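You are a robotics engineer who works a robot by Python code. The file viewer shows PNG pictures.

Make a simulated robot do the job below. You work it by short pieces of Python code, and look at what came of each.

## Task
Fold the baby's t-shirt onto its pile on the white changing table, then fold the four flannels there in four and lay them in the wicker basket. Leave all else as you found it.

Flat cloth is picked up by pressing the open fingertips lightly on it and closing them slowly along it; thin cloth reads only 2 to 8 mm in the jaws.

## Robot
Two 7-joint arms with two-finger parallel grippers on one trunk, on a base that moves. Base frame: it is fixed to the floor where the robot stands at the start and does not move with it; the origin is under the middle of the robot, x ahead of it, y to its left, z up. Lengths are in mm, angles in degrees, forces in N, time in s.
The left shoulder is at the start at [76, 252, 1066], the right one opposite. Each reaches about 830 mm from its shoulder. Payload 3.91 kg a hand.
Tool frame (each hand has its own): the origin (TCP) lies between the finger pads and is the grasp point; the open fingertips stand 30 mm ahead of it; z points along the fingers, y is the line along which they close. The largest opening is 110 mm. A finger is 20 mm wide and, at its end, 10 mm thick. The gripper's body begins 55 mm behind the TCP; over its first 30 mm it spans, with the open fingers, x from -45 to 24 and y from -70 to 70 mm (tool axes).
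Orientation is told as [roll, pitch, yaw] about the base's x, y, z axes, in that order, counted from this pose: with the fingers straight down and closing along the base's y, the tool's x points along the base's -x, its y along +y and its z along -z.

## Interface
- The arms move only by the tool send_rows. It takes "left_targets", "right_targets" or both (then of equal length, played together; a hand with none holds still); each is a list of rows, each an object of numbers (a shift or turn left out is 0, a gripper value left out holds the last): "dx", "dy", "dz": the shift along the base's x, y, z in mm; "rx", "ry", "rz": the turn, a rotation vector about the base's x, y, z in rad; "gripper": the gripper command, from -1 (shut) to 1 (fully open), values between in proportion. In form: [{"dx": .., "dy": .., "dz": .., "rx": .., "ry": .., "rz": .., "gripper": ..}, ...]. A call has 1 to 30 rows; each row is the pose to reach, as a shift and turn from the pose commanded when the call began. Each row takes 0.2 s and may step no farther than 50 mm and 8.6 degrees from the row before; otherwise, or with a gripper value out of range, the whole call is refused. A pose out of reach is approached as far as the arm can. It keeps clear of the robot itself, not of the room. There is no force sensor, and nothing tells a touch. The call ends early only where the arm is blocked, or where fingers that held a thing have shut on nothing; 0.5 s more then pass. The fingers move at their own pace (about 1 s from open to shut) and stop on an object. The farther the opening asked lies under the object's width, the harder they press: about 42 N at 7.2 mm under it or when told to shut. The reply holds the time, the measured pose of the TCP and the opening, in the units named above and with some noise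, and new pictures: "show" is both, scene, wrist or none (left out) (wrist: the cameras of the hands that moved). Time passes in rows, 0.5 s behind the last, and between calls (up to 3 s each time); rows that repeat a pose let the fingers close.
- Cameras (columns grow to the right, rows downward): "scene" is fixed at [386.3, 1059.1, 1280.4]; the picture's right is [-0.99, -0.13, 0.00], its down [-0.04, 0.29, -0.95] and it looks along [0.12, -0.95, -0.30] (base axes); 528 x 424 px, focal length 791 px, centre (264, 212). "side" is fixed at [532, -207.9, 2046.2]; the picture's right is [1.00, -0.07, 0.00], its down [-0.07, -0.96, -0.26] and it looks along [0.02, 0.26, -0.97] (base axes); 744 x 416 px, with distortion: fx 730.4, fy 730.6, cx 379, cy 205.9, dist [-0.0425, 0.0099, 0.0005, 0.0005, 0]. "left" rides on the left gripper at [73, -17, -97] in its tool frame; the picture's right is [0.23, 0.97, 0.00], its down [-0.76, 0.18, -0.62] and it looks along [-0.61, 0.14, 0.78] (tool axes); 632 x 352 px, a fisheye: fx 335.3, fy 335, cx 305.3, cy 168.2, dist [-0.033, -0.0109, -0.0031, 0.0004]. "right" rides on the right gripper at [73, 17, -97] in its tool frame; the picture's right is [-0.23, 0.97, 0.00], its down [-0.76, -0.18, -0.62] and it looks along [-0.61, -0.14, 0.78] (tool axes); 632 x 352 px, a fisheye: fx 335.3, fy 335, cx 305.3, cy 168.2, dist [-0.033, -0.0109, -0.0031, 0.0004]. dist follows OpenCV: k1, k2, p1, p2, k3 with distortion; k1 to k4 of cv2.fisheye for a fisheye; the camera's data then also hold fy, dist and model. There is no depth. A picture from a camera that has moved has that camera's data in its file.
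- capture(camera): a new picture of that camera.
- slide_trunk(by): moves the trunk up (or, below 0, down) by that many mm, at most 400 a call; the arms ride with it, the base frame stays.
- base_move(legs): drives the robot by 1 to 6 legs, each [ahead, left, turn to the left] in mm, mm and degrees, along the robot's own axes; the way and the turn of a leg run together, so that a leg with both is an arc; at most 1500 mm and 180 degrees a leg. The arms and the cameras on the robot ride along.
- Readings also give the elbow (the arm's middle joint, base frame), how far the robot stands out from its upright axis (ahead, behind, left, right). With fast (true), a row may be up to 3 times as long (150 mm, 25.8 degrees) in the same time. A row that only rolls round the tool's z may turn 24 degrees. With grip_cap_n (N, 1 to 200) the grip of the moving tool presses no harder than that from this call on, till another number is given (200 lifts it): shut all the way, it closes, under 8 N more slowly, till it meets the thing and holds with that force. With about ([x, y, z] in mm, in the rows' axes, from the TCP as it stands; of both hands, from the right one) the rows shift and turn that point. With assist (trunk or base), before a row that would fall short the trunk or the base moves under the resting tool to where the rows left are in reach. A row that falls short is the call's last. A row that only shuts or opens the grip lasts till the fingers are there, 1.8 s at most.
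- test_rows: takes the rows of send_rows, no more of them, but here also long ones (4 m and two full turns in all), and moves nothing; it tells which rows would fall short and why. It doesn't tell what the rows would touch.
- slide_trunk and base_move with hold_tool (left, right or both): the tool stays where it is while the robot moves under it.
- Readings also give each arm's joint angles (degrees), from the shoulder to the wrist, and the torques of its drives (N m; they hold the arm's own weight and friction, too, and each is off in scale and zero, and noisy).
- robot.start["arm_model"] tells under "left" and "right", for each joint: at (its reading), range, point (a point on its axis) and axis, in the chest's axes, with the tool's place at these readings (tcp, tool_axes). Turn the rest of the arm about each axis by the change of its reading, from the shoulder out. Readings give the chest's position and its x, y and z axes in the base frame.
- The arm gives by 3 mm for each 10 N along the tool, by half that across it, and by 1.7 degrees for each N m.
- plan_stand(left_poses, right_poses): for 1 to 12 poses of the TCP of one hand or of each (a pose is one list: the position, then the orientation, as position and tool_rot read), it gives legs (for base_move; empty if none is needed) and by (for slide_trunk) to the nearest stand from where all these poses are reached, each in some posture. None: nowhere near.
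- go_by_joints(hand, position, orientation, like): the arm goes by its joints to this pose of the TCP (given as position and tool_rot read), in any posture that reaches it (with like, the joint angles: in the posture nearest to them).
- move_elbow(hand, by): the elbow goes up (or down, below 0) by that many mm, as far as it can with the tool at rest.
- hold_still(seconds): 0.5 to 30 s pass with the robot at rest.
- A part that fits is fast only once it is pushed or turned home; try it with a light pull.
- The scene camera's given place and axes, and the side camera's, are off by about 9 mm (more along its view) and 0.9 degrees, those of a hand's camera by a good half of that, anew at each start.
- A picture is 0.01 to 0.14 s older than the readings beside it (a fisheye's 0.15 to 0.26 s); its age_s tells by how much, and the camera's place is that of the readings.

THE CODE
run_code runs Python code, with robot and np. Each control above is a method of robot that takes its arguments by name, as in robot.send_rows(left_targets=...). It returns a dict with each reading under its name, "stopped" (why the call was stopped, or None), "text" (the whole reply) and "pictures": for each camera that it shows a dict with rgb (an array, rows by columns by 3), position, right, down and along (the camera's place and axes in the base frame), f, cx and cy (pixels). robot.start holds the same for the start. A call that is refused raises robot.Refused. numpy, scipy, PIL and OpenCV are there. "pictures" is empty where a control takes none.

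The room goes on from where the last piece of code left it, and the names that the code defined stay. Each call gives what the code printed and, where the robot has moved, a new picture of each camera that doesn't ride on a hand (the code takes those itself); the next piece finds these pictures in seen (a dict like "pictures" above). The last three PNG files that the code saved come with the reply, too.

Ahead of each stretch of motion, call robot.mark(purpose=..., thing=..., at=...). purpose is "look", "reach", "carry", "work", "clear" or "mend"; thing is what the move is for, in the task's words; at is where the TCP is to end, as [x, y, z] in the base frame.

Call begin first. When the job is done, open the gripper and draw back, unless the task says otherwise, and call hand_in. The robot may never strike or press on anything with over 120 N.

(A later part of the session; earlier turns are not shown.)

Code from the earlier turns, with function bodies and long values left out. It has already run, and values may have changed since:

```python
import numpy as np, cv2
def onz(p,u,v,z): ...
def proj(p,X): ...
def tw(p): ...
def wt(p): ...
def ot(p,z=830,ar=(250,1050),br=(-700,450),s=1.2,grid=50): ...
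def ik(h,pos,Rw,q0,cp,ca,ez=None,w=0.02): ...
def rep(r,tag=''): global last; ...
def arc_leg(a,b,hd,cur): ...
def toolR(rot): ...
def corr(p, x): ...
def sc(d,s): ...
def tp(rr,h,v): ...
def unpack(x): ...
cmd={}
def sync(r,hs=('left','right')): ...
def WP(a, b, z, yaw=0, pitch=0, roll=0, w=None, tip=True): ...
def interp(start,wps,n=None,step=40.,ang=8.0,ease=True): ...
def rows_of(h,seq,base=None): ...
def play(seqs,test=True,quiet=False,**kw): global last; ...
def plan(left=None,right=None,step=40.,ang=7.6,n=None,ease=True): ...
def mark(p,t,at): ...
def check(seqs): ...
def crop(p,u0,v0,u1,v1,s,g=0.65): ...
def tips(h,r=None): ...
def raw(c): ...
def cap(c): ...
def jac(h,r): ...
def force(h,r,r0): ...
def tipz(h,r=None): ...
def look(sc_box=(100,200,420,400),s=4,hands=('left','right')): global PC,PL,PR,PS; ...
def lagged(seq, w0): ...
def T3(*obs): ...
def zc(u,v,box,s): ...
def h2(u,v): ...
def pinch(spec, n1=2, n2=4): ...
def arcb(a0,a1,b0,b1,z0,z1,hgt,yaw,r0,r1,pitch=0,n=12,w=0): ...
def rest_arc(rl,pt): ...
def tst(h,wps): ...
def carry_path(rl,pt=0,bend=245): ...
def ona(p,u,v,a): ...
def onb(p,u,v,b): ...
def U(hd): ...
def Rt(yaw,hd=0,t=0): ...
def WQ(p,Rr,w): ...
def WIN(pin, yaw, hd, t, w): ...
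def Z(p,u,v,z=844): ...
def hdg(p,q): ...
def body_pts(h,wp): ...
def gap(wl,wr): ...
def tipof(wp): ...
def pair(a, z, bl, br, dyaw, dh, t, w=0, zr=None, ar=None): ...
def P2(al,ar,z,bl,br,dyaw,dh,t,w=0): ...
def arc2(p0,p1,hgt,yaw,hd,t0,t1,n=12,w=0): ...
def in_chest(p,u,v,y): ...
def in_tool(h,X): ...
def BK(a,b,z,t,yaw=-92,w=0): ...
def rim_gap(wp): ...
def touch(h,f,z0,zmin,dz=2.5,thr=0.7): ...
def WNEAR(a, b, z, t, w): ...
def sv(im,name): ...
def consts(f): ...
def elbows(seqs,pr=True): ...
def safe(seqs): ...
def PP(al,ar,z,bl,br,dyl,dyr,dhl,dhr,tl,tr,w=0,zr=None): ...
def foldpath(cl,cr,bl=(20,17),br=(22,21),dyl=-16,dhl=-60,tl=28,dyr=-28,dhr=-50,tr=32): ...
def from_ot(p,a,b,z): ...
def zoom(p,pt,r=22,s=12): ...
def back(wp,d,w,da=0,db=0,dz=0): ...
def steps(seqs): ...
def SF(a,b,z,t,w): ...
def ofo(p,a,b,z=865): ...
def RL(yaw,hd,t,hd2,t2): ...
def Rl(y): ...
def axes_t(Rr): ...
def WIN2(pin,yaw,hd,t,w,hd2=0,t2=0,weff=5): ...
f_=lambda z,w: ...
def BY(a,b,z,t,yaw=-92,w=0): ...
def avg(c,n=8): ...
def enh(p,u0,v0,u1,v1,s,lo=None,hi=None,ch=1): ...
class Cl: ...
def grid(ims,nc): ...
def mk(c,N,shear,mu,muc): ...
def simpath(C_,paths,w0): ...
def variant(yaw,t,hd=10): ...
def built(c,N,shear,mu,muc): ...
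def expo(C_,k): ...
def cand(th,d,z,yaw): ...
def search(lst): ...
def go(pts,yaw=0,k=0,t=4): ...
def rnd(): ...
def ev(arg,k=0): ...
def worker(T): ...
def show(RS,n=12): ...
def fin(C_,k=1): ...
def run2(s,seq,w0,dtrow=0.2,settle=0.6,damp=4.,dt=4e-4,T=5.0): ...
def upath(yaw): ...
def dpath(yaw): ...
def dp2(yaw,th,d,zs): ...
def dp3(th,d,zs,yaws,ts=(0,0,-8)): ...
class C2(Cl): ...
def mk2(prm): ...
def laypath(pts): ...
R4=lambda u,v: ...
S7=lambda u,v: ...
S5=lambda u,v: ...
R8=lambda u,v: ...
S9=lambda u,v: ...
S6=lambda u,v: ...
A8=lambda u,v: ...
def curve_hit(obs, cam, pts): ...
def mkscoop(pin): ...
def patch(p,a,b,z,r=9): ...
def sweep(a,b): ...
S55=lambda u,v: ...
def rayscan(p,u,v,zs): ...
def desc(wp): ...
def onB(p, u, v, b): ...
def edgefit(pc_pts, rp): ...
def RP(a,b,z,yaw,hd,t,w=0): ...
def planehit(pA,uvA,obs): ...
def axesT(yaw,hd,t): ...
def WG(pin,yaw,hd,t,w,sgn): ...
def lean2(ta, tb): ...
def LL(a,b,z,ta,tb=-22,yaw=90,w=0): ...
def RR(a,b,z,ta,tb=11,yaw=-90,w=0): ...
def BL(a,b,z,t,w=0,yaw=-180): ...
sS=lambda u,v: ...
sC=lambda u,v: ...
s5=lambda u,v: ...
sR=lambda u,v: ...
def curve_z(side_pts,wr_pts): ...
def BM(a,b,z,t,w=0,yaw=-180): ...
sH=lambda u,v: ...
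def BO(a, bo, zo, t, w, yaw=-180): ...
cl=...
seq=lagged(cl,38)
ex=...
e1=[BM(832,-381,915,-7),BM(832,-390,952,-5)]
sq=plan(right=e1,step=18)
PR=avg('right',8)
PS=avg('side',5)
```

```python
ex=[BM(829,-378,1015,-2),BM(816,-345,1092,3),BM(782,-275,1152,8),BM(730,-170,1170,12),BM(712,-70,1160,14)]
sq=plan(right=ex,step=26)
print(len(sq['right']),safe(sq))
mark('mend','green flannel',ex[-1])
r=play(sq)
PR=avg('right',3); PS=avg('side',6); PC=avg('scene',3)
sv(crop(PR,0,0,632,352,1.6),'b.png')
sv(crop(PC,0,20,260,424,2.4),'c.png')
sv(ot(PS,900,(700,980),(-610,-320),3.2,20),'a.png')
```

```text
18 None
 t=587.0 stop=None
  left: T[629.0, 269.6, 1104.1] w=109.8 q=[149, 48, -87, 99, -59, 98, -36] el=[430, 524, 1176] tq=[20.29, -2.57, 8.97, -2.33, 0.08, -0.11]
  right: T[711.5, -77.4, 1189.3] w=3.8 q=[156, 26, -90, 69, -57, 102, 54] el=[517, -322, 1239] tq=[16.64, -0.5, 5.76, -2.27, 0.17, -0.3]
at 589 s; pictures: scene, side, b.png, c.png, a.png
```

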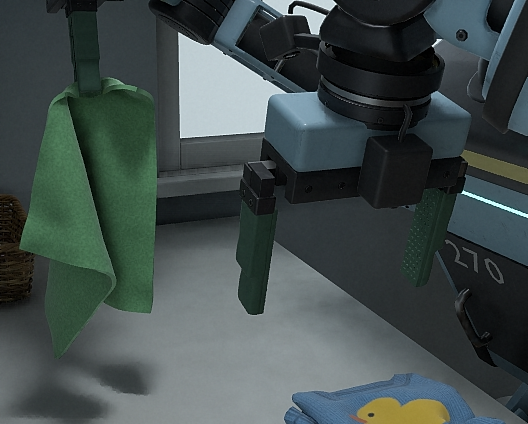

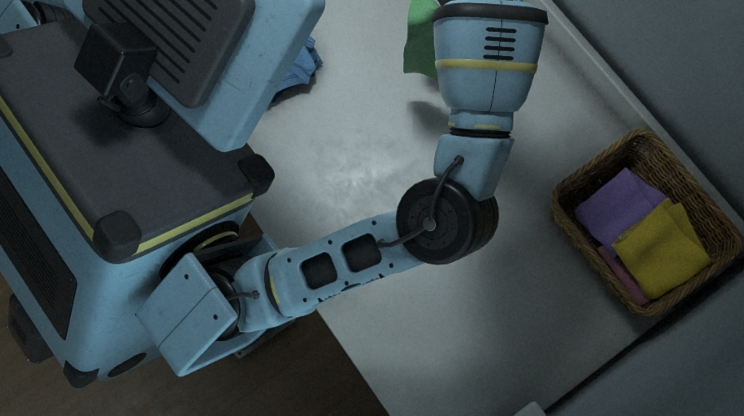

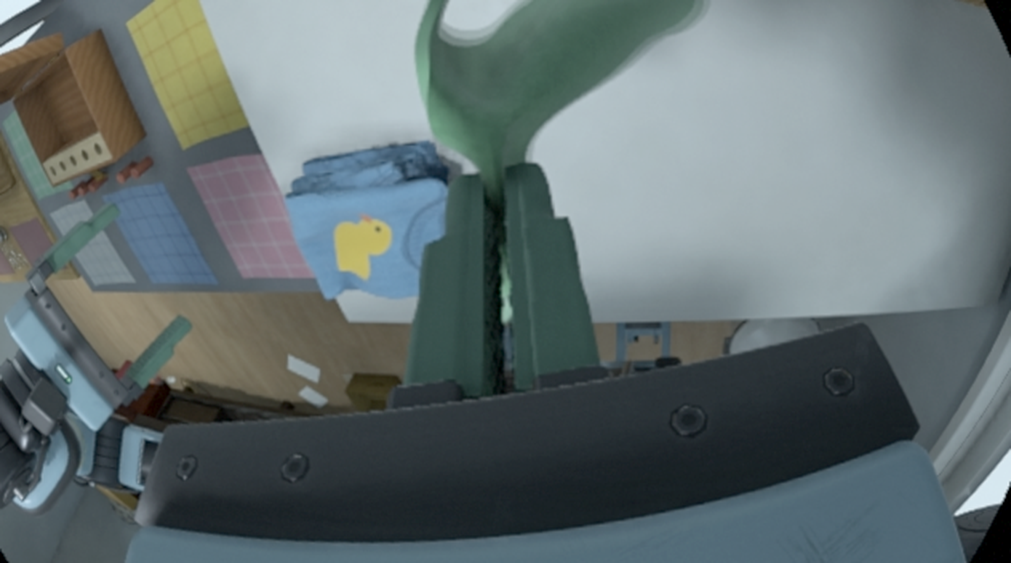

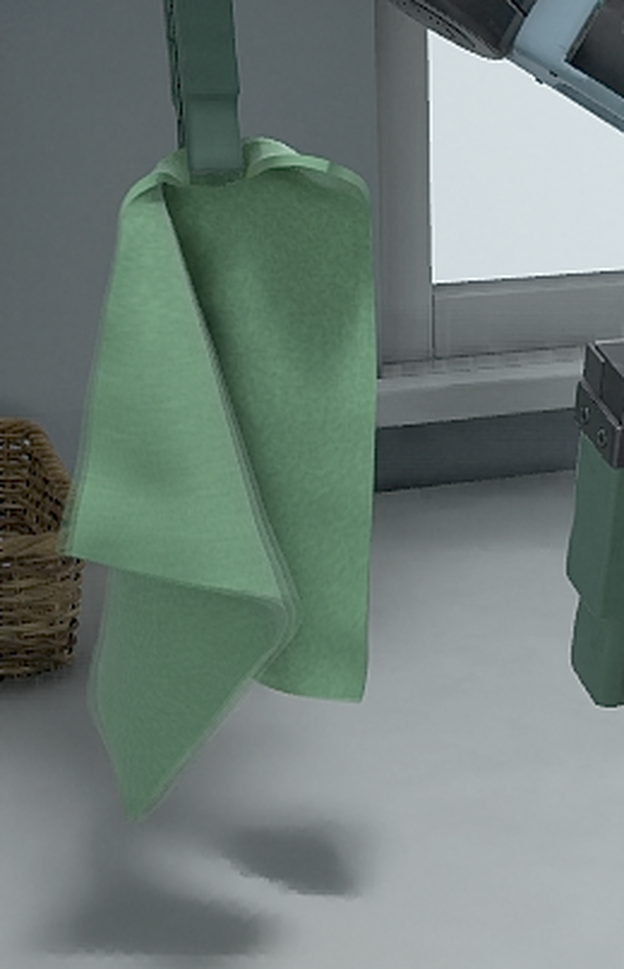

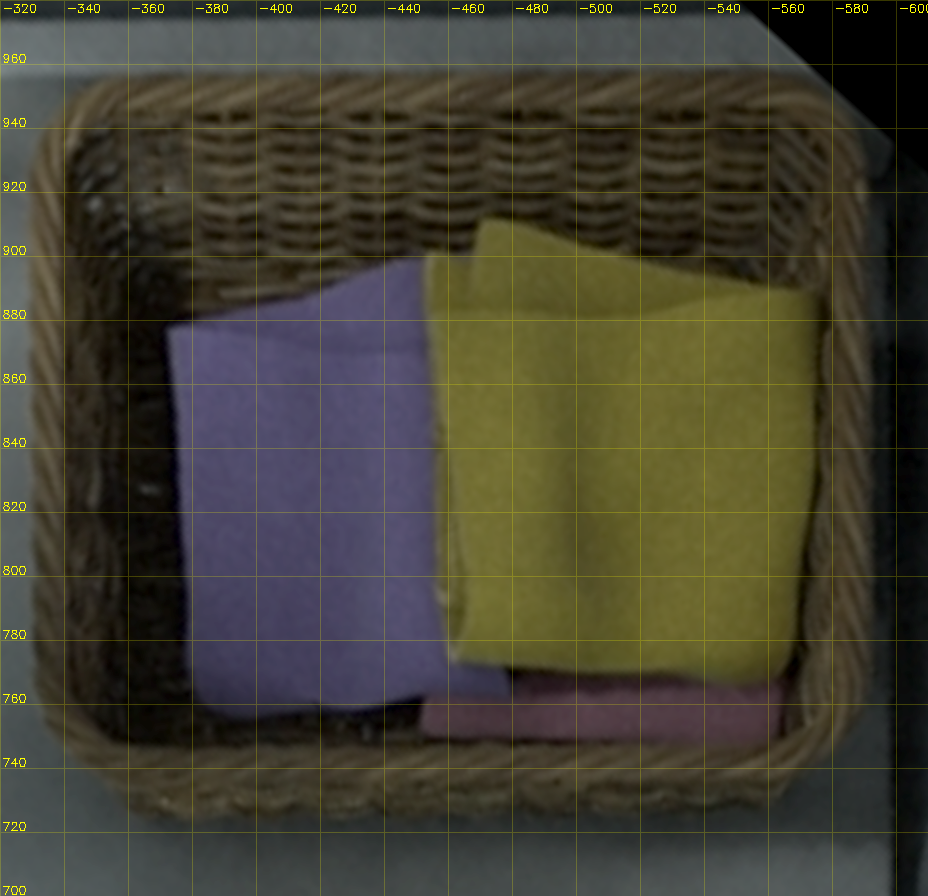

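```python
wr=[RP(708,-110,1162,-145,90,8),RP(700,-165,1162,-90,90,3)]
wl=[RP(660,170,1060,90,-90,42,85),RP(685,10,1035,90,-90,68,60)]
sq=plan(left=wl,right=wr,step=26,ang=6.5)
print(len(sq['right']),steps(sq),safe(sq),min(round(gap(a_,b_)) for a_,b_ in zip(sq['left'],sq['right']))); check(sq)
sq2=plan(left=wl+[RP(685,-120,1010,90,-90,72,60)],right=wr+[wr[-1]],step=40,ang=7)
print(gap(sq2['left'][-1],wr[-1])); check(sq2)
```

```text
left 14 max step 20.5 ang 5.1
right 14 max step 7.2 ang 7.2
14 None None 193
left 14 err 0.0 q [119, 34, -77, 97, -50, 44, -44] elbow b 460.0 525.0 z 1058.0 end [ 509.  460. 1058.]
right 14 err 0.0 q [157, 33, -90, 73, -64, 114, -40] elbow b -361.0 -323.0 z 1228.0 end [ 501. -361. 1235.]
every row is in reach
116.12140467498313
left 13 err 0.0 q [118, 16, -82, 88, -55, 32, -42] elbow b 364.0 527.0 z 1045.0 end [ 548.  364. 1045.]
right 13 err 0.0 q [157, 33, -90, 73, -64, 114, -40] elbow b -361.0 -323.0 z 1228.0 end [ 501. -361. 1235.]
every row is in reach
at 592 s; pictures: scene, side
```

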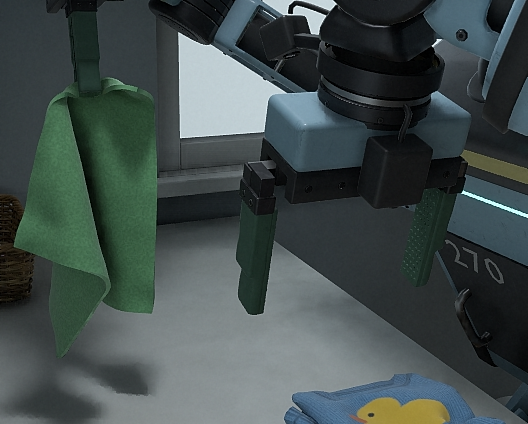

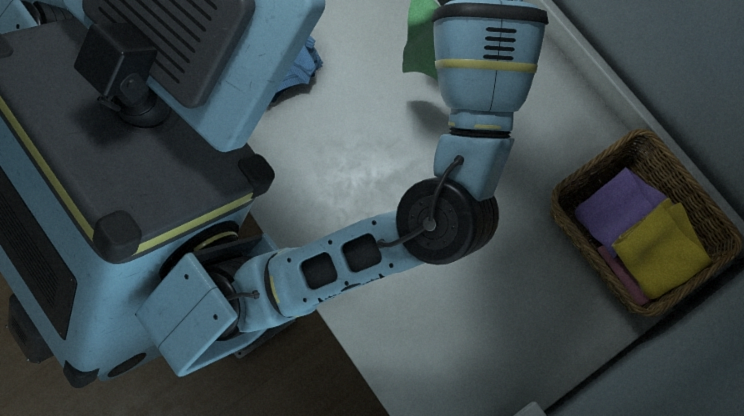

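```python
mark('mend','green flannel',wl[-1])
r=play(sq)
for i in range(6): cap('side')
PL=avg('left',4); PR=avg('right',3); PS=avg('side',4); PC=avg('scene',3)
sv(crop(PL,0,0,632,352,2),'a.png')
sv(crop(PR,0,0,632,352,1.6),'b.png')
sv(crop(PS,330,0,560,200,4),'c.png')
```

```text
t=596.0 stop=None
  left: T[683.9, 38.4, 1046.0] w=59.3 q=[120, 34, -78, 98, -50, 44, -44] el=[508, 463, 1059] tq=[23.99, 0.73, 10.83, 0.43, 0.72, -0.4]
  right: T[700.1, -166.5, 1191.8] w=3.8 q=[156, 33, -87, 73, -65, 115, -40] el=[505, -361, 1229] tq=[16.38, -2.43, 5.54, -1.61, 0.06, -0.08]
at 598 s; pictures: scene, side, a.png, b.png, c.png
```

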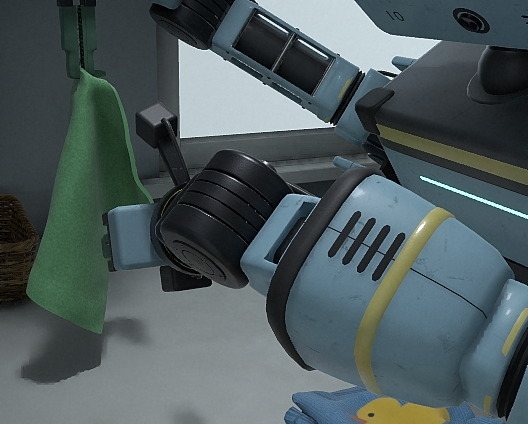

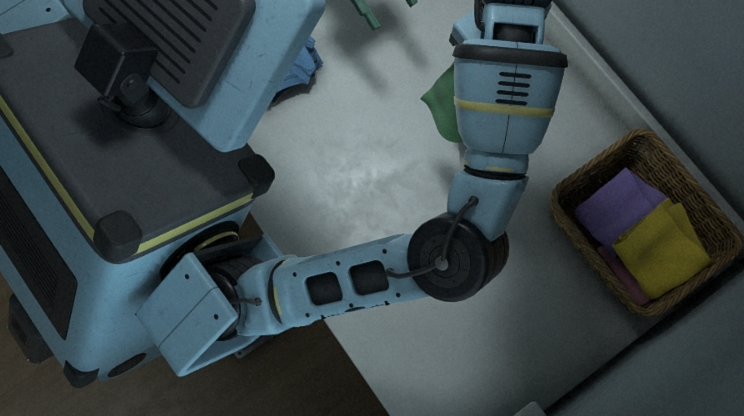

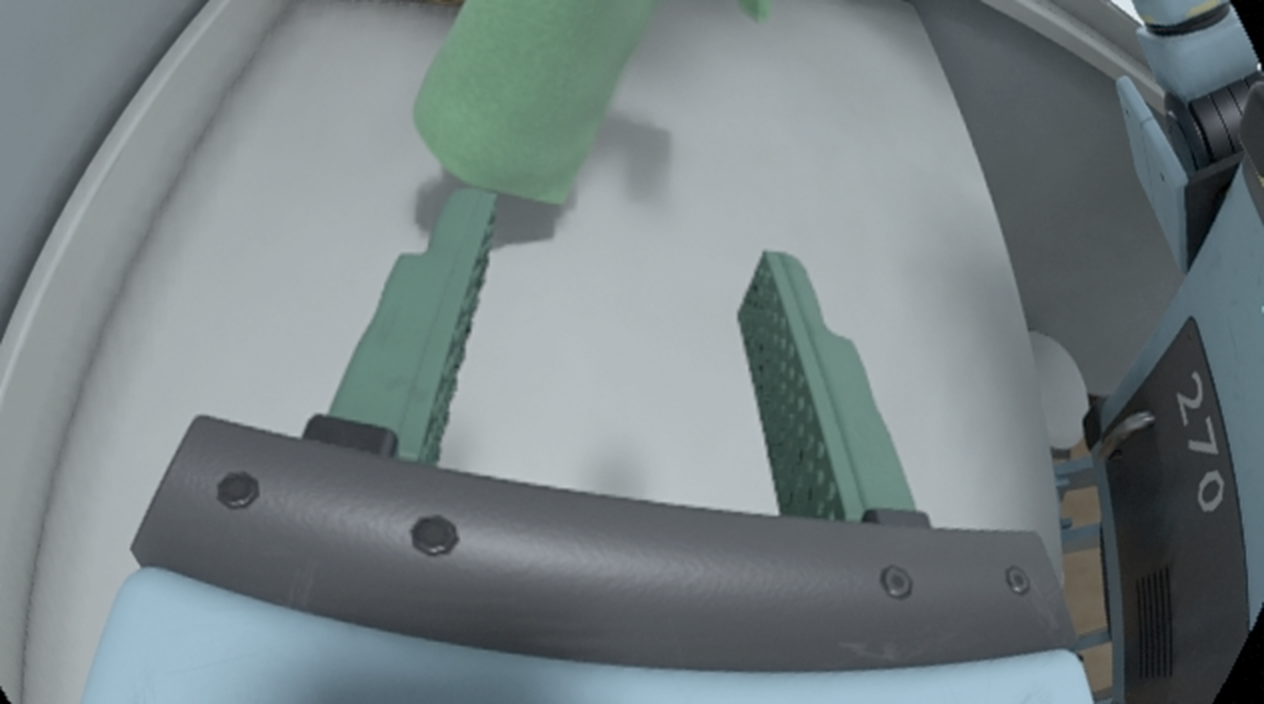

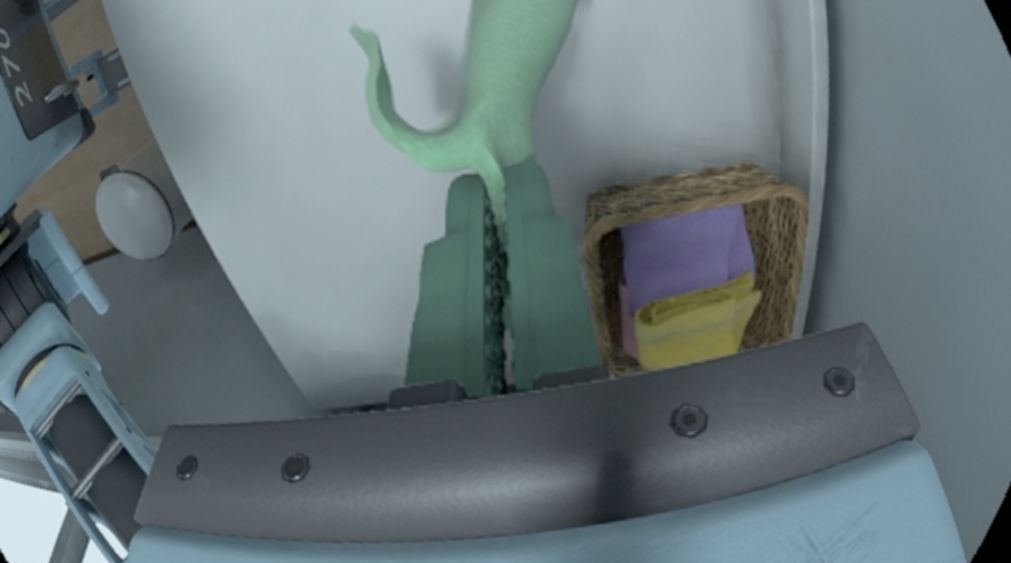

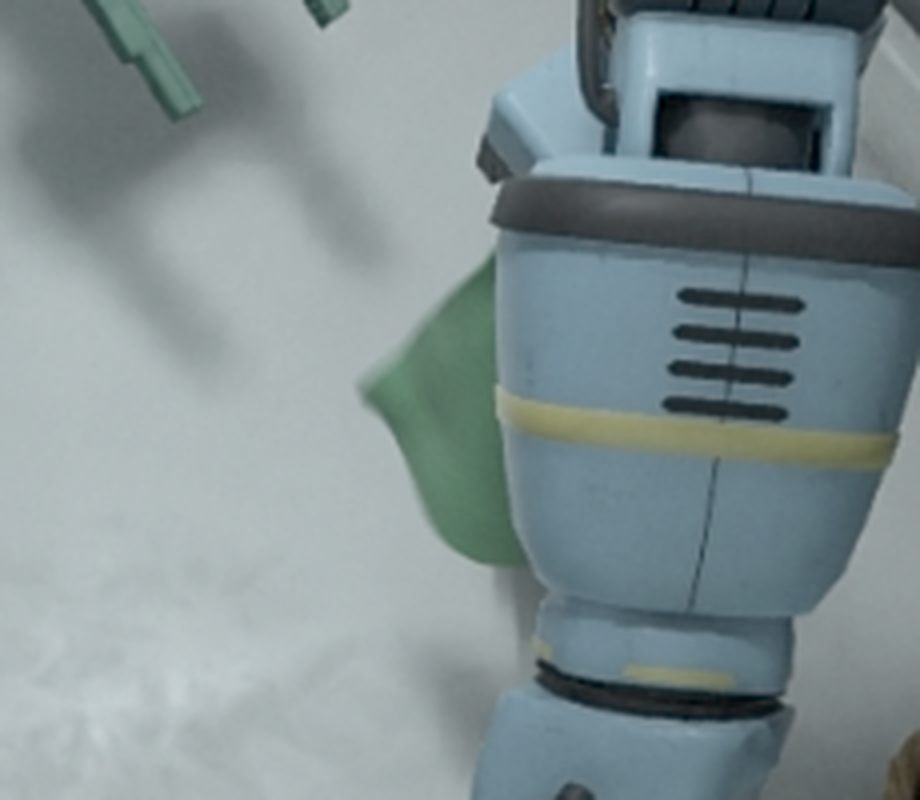

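```python
PL=avg('left',4); PR=avg('right',4); PS=avg('side',4); PC=avg('scene',4)
sv(crop(PR,190,0,350,140,6),'b.png')
sv(crop(PS,400,50,480,160,8),'c.png')
sv(crop(PC,20,50,180,340,3.4),'a.png')
T3((PR,355/1.6,28/1.6),(PS,330+362/4,388/4),(PL,380,10))
```

```text
[ 637.7 -121.5 1030.7] [2.0, 2.3, 3.1]
at 600 s; pictures: b.png, c.png, a.png
```

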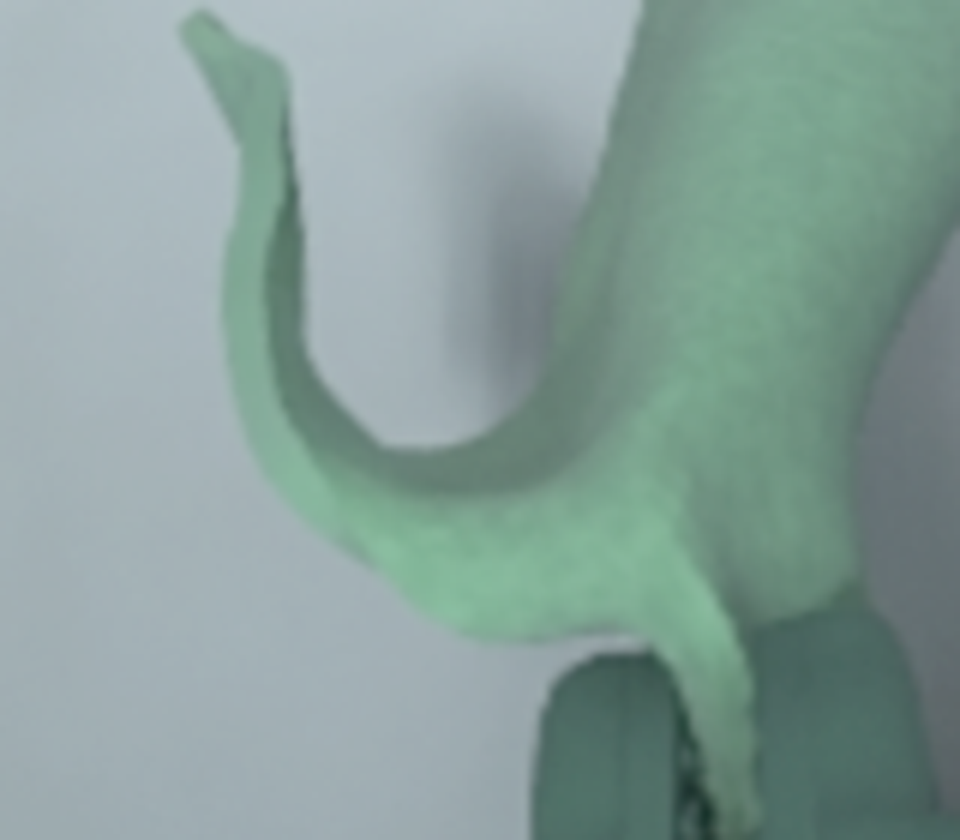

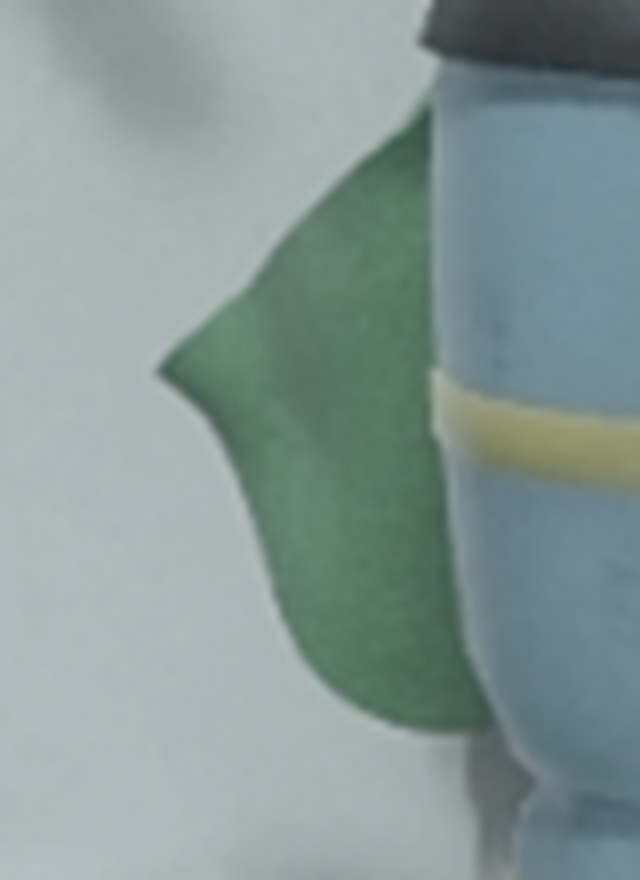

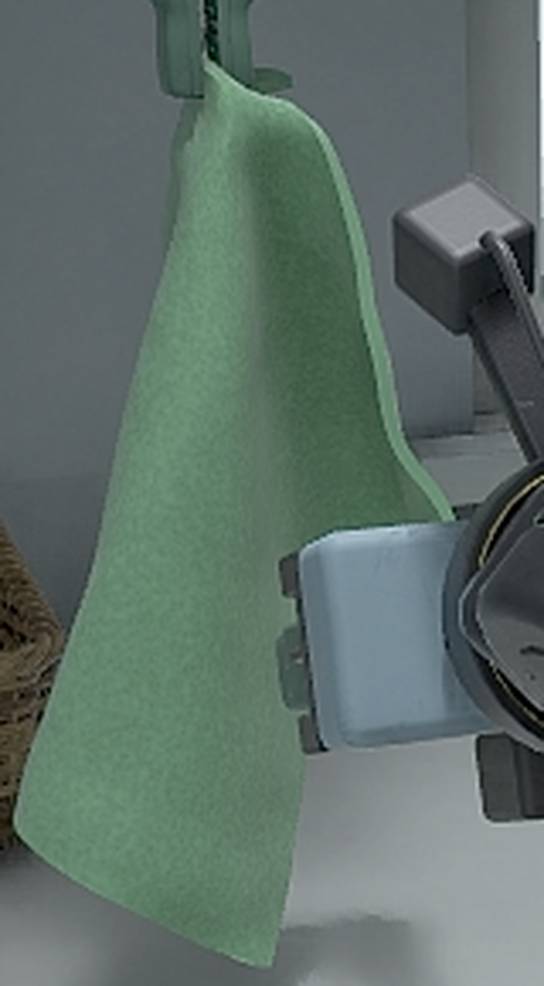

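```python
xv,yv,zv=axesT(105,285,62)
G_=np.array([648,-149,1039.])
pre=G_-zv*58
wl=[RP(655,-40,1052,98,278,65,48),RP(*pre,105,285,62,38)]
sq=plan(left=wl,step=26,ang=6)
print(np.round(pre),len(sq['left']),safe(sq),gap(RP(*G_,105,285,62,38),cmd['right']))
check(plan(left=wl+[RP(*G_,105,285,62,38)],step=40))
mark('mend','green flannel',wl[-1])
r=play(sq)
PL=avg('left',3); PR=avg('right',3); PS=avg('side',3); PC=avg('scene',3)
sv(crop(PL,0,0,632,352,2),'a.png')
sv(crop(PR,150,0,370,140,5),'b.png')
sv(crop(PS,360,10,480,160,6),'c.png')
```

```text
[ 635. -100. 1066.] 6 None 77.25239705797571
left 5 err 0.0 q [153, 9, -111, 101, -81, 10, 21] elbow b 323.0 456.0 z 1090.0 end [ 514.  323. 1228.]
every row is in reach
 t=601.6 stop=None
  left: T[626.9, -72.7, 1080.1] w=37.2 q=[154, 19, -106, 109, -78, 15, 17] el=[501, 380, 1227] tq=[20.7, 2.64, 9.34, -3.94, -0.16, -0.5]
  right: T[700.1, -166.0, 1191.8] w=3.8 q=[156, 33, -87, 73, -65, 115, -40] el=[505, -361, 1230] tq=[16.54, -2.97, 5.57, -2.12, 0.06, -0.11]
at 603 s; pictures: scene, side, a.png, b.png, c.png
```

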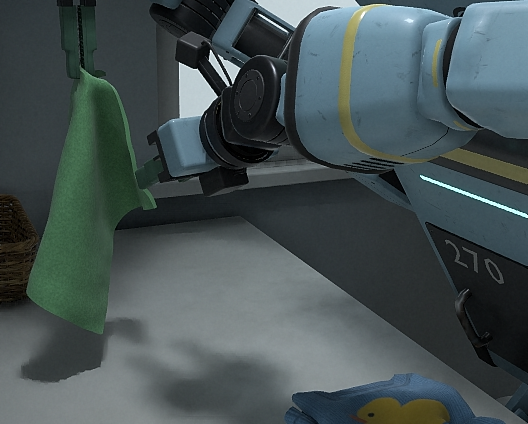

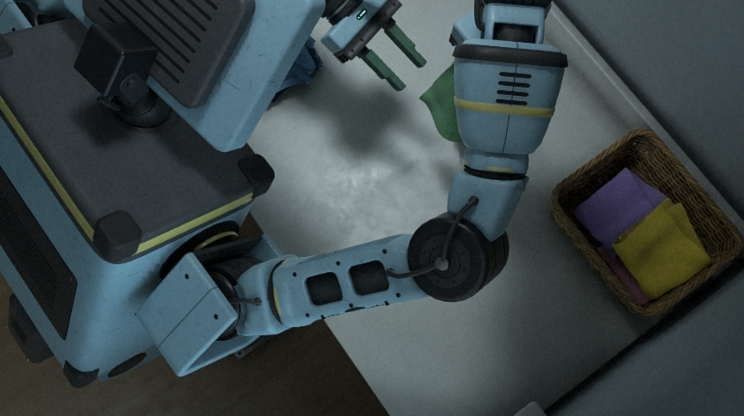

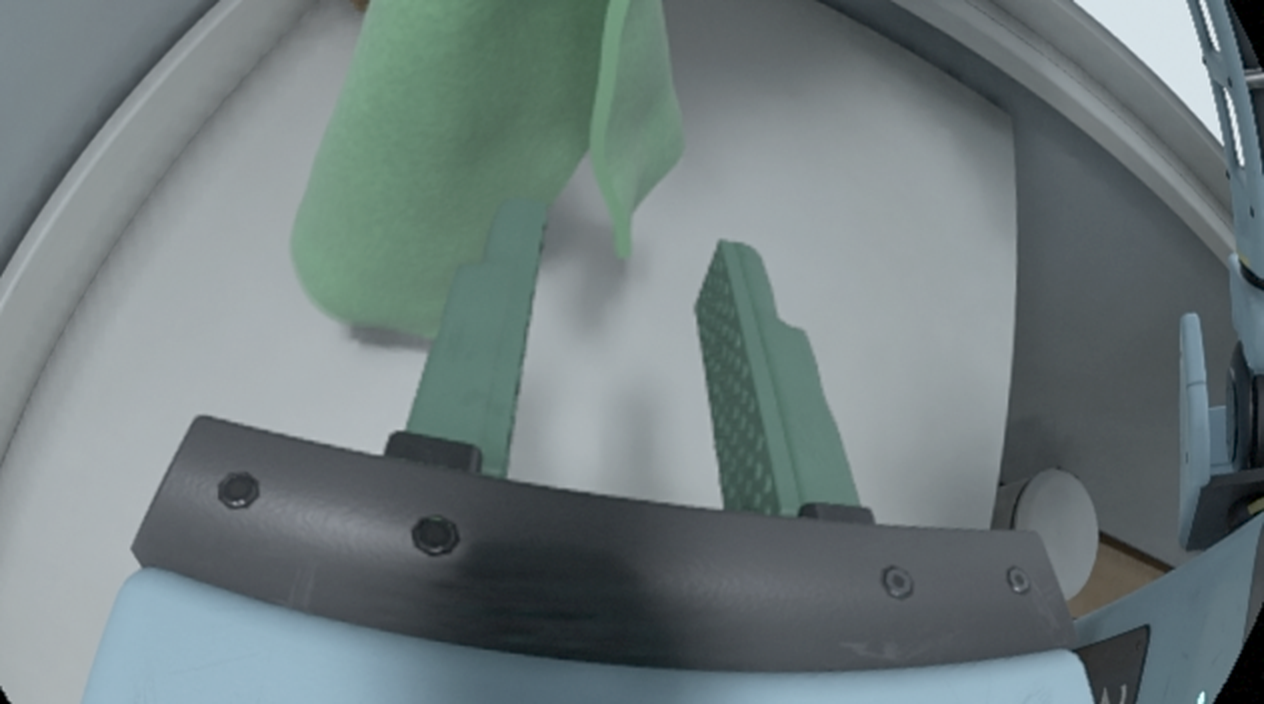

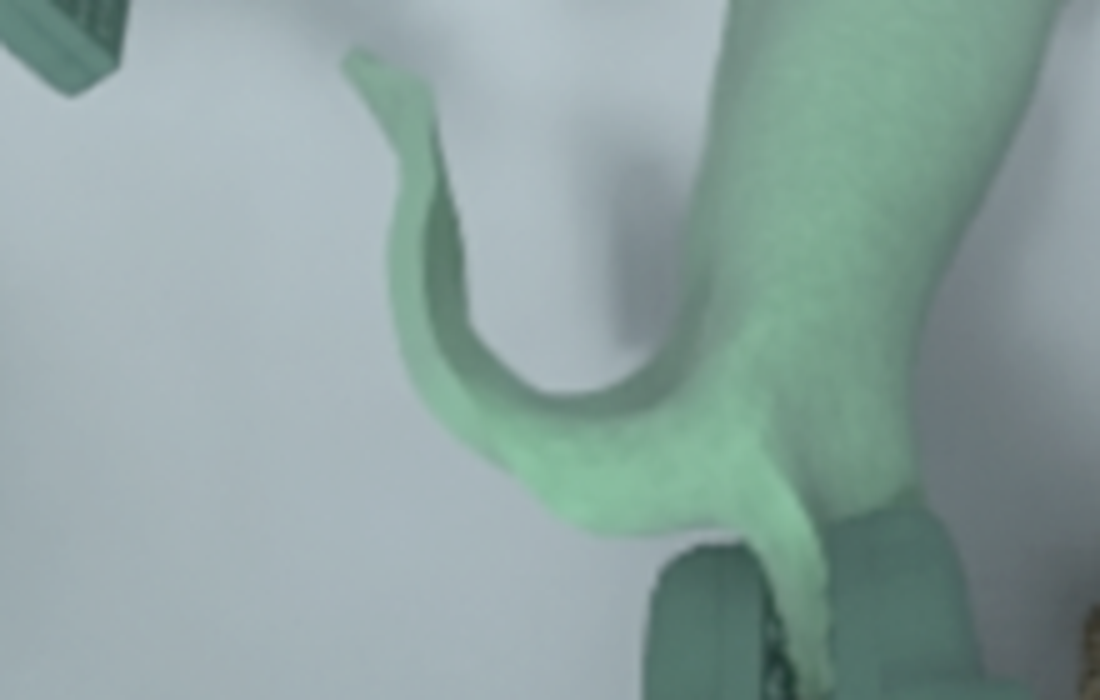

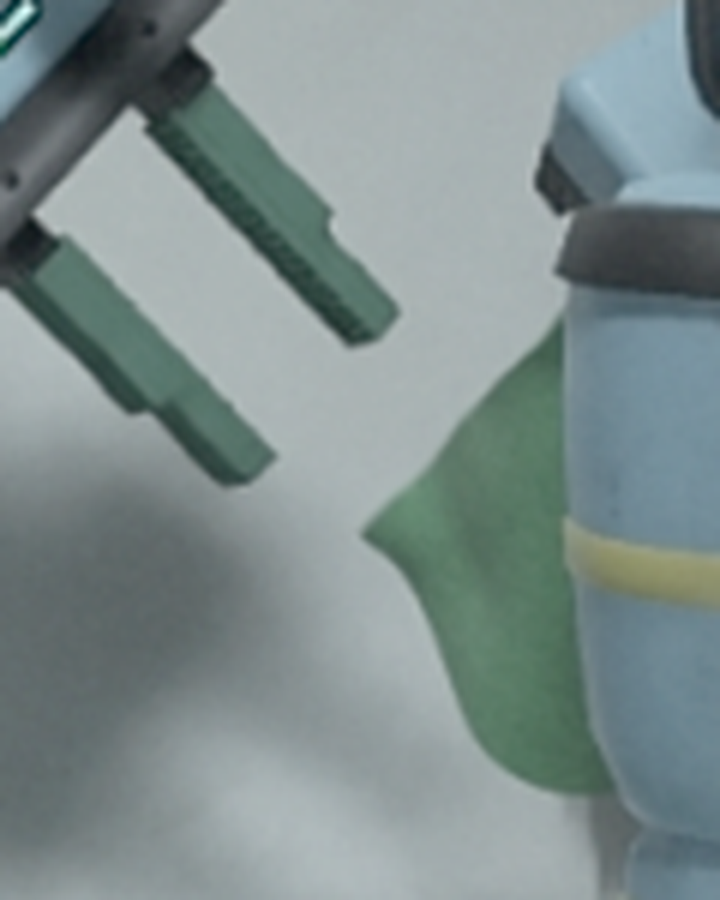

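```python
X=T3((PL,622/2,259/2),(PS,360+362/6,10+533/6),(PR,150+352/5,55/5))
X=T3((PL,622/2,259/2),(PS,360+362/6,10+533/6))
c=tipof(cmd['left'])
def tl(P_): d=np.array(P_)-c; return np.round([d@xv,d@yv,d@zv],1)
print('corner in tool (from tips)',tl(X))
PRn=PL
W=[(PL,u/2,v/2) for u,v in [(622,259),(610,205),(598,155),(605,80),(618,0)]]
def curve3(side_pts,wr_pts,pw,zr):
    W=np.array([[q[1],q[2]] for q in wr_pts]); out=[]
    for c_ in side_pts:
        best=None
        for z in zr:
            P_=onz(*c_,z); uv=np.array(proj(pw,P_)[:2])
            d=min(np.linalg.norm(uv-(W[i]+np.clip(np.dot(uv-W[i],W[i+1]-W[i])/np.dot(W[i+1]-W[i],W[i+1]-W[i]),0,1)*(W[i+1]-W[i]))) for i in range(len(W)-1))
            if best is None or d<best[0]: best=(d,wt(P_))
        out.append(best)
    return out
for d,P_ in curve3([(PS,360+u/6,10+v/6) for u,v in [(400,497),(432,465),(470,410),(520,360)]],W,PL,np.arange(1020,1130,0.5)): print(round(d,1),np.round(P_),tl(P_))
```

```text
[ 635.3 -120.3 1029.9] [2.2, 1.6, 3.3]
[ 634.6 -122.2 1030.8] [0.5, 0.5]
corner in tool (from tips) [-21.1   6.   35.9]
0.3 [ 643. -125. 1046.] [-5.  -1.4 32.7]
0.3 [ 650. -127. 1061.] [ 9.8 -7.5 29.6]
0.2 [ 656. -131. 1092.] [ 39.7 -12.4  19.8]
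21.3 [ 667. -134. 1111.] [ 59.1 -22.1  15.9]
at 603 s; pictures: none, as the robot has not moved
```

```python
G_=c+zv*48+yv*(-2)+xv*1
seq=[RP(*(c+(G_-c)*f),105,285,62,w) for f,w in [(0.35,36),(0.72,32),(1,28),(1,14),(1,0),(1,0),(1,0)]]
mark('mend','green flannel',seq[-1])
try: r=play({'left':seq})
except RuntimeError as e: print(e)
PL=avg('left',3); PR=avg('right',3); PS=avg('side',3)
sv(crop(PL,0,0,632,352,2),'a.png')
sv(crop(PR,150,0,370,140,5),'b.png')
sv(crop(PS,360,10,480,160,6),'c.png')
```

```text
t=609.7 stop=None
  left: T[640.9, -114.3, 1058.4] w=2.7 q=[152, 11, -109, 102, -81, 12, 20] el=[515, 335, 1223] tq=[22.39, 2.64, 9.56, -3.75, -0.14, -0.57]
  right: T[700.0, -166.4, 1191.9] w=3.8 q=[156, 33, -87, 73, -65, 115, -40] el=[505, -361, 1230] tq=[16.0, -2.09, 5.47, -1.54, 0.08, -0.07]
at 610 s; pictures: scene, side, a.png, b.png, c.png
```

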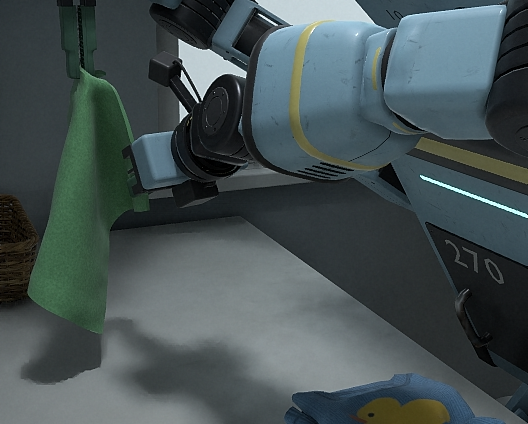

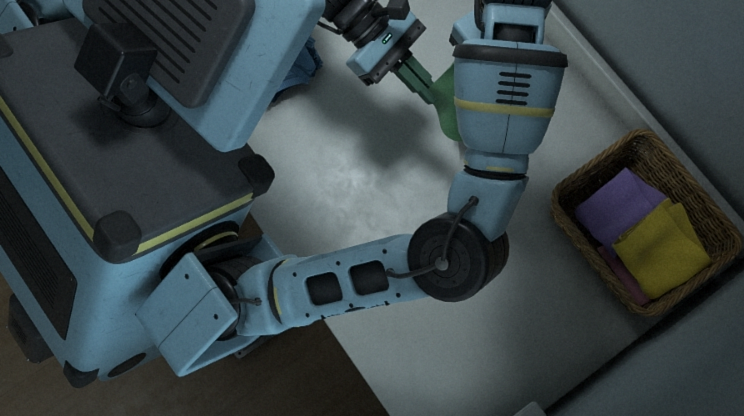

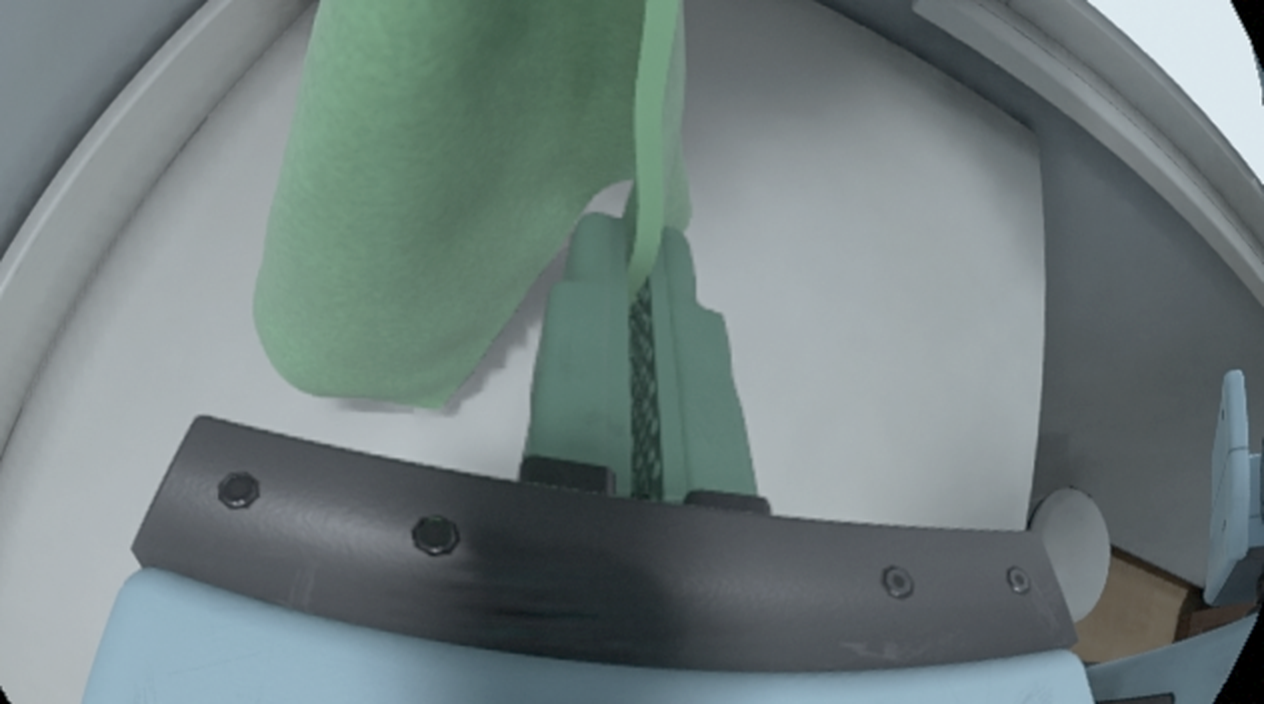

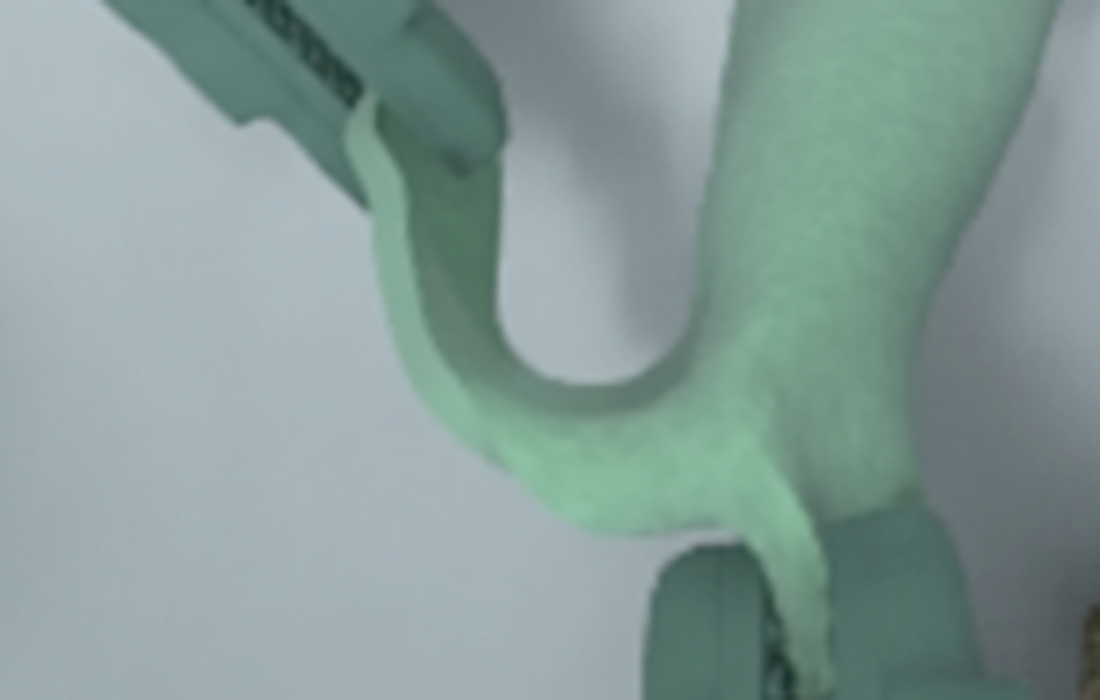

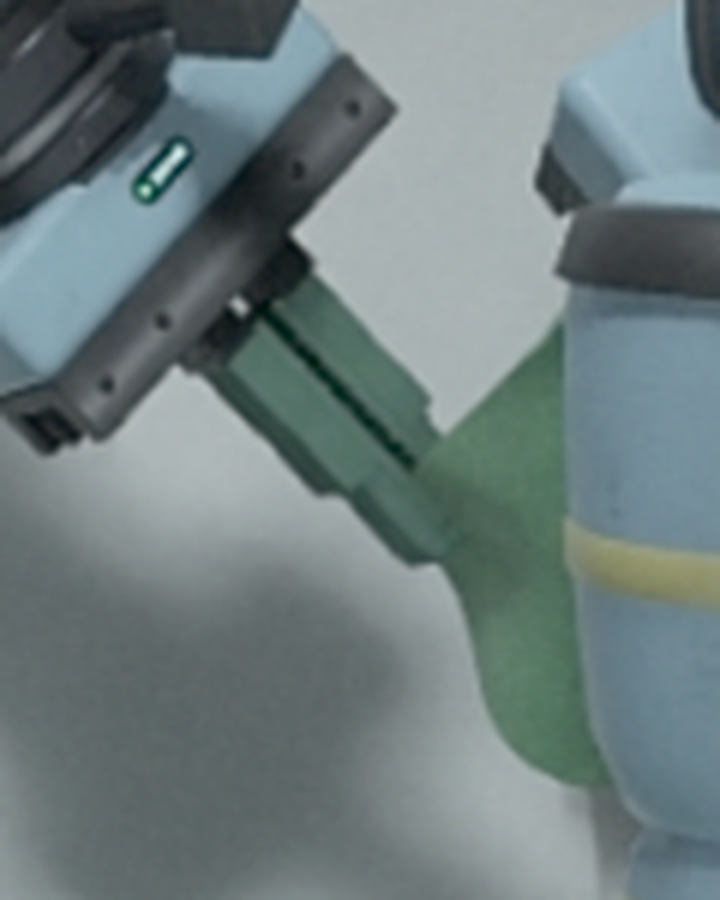

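```python
wl=[RP(655,-92,1060,100,280,50),RP(662,-48,1086,95,275,36),LL(665,-24,1108,0,-23)]
wr=[RR(690,-168,1150,0,6),RR(677,-168,1130,0,10),RR(665,-163,1110,0,14)]
sq=plan(left=wl,right=wr,step=14,ang=4)
print(len(sq['left']),safe(sq),[round(gap(a_,b_)) for a_,b_ in zip(sq['left'],sq['right'])])
print([round(float(np.linalg.norm(tipof(a_)-tipof(b_)))) for a_,b_ in zip(sq['left'],sq['right'])])
check(sq)
```

```text
11 None [88, 87, 78, 70, 63, 56, 51, 47, 43, 39, 35]
[127, 123, 120, 119, 120, 123, 126, 130, 133, 137, 139]
left 11 err 0.0 q [153, 8, -92, 73, -51, 80, -26] elbow b 318.0 365.0 z 1193.0 end [ 509.  318. 1238.]
right 11 err 0.0 q [151, 46, -85, 92, -60, 102, -33] elbow b -425.0 -368.0 z 1188.0 end [ 483. -425. 1188.]
every row is in reach
at 610 s; pictures: scene, side
```

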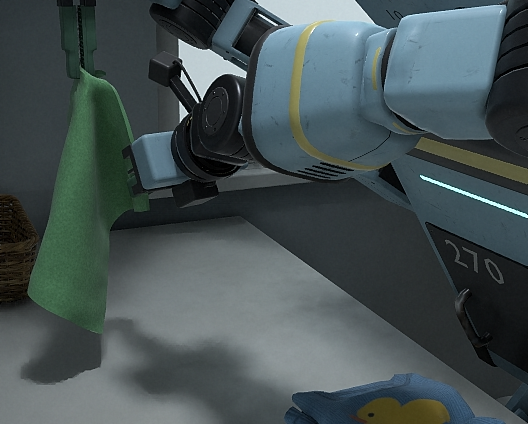

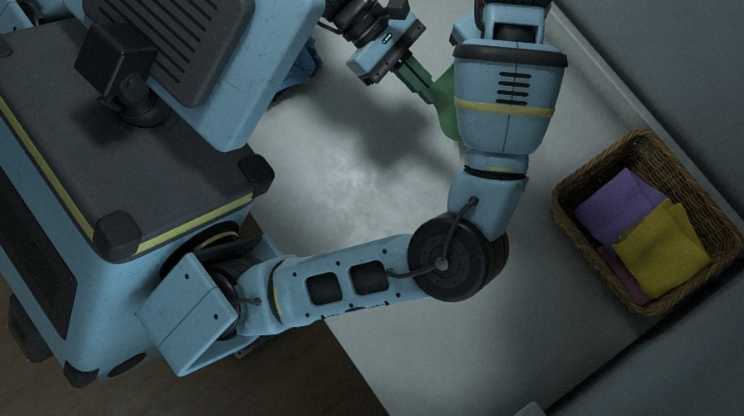

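```python
wl=[RP(655,-94,1060,100,280,50),RP(662,-52,1086,95,275,36),LL(665,-30,1108,0,-23)]
wr=[RR(690,-168,1150,0,6),RR(677,-168,1130,0,10),RR(665,-163,1110,0,14)]
sq=plan(left=wl,right=wr,step=14,ang=4)
mark('mend','green flannel',wl[-1])
r=play(sq)
for i in range(12): cap('side')
PL=avg('left',3); PC=avg('scene',4); PR=avg('right',3); PS=avg('side',4)
sv(np.vstack([np.array(crop(PL,0,0,632,352,1.4)),np.array(crop(PR,0,0,632,352,1.4))]),'c.png')
sv(crop(PC,50,90,250,424,3),'a.png')
sv(crop(PS,340,0,500,190,5),'b.png')
```

```text
t=612.4 stop=None
  left: T[663.7, -17.6, 1135.8] w=2.7 q=[153, 8, -91, 73, -52, 80, -25] el=[511, 315, 1235] tq=[23.65, 3.64, 8.84, -3.35, 0.06, -0.28]
  right: T[665.2, -170.4, 1139.4] w=3.8 q=[149, 46, -83, 92, -60, 103, -32] el=[485, -425, 1184] tq=[14.92, -3.23, 5.8, -1.87, 0.08, -0.21]
at 615 s; pictures: scene, side, c.png, a.png, b.png
```

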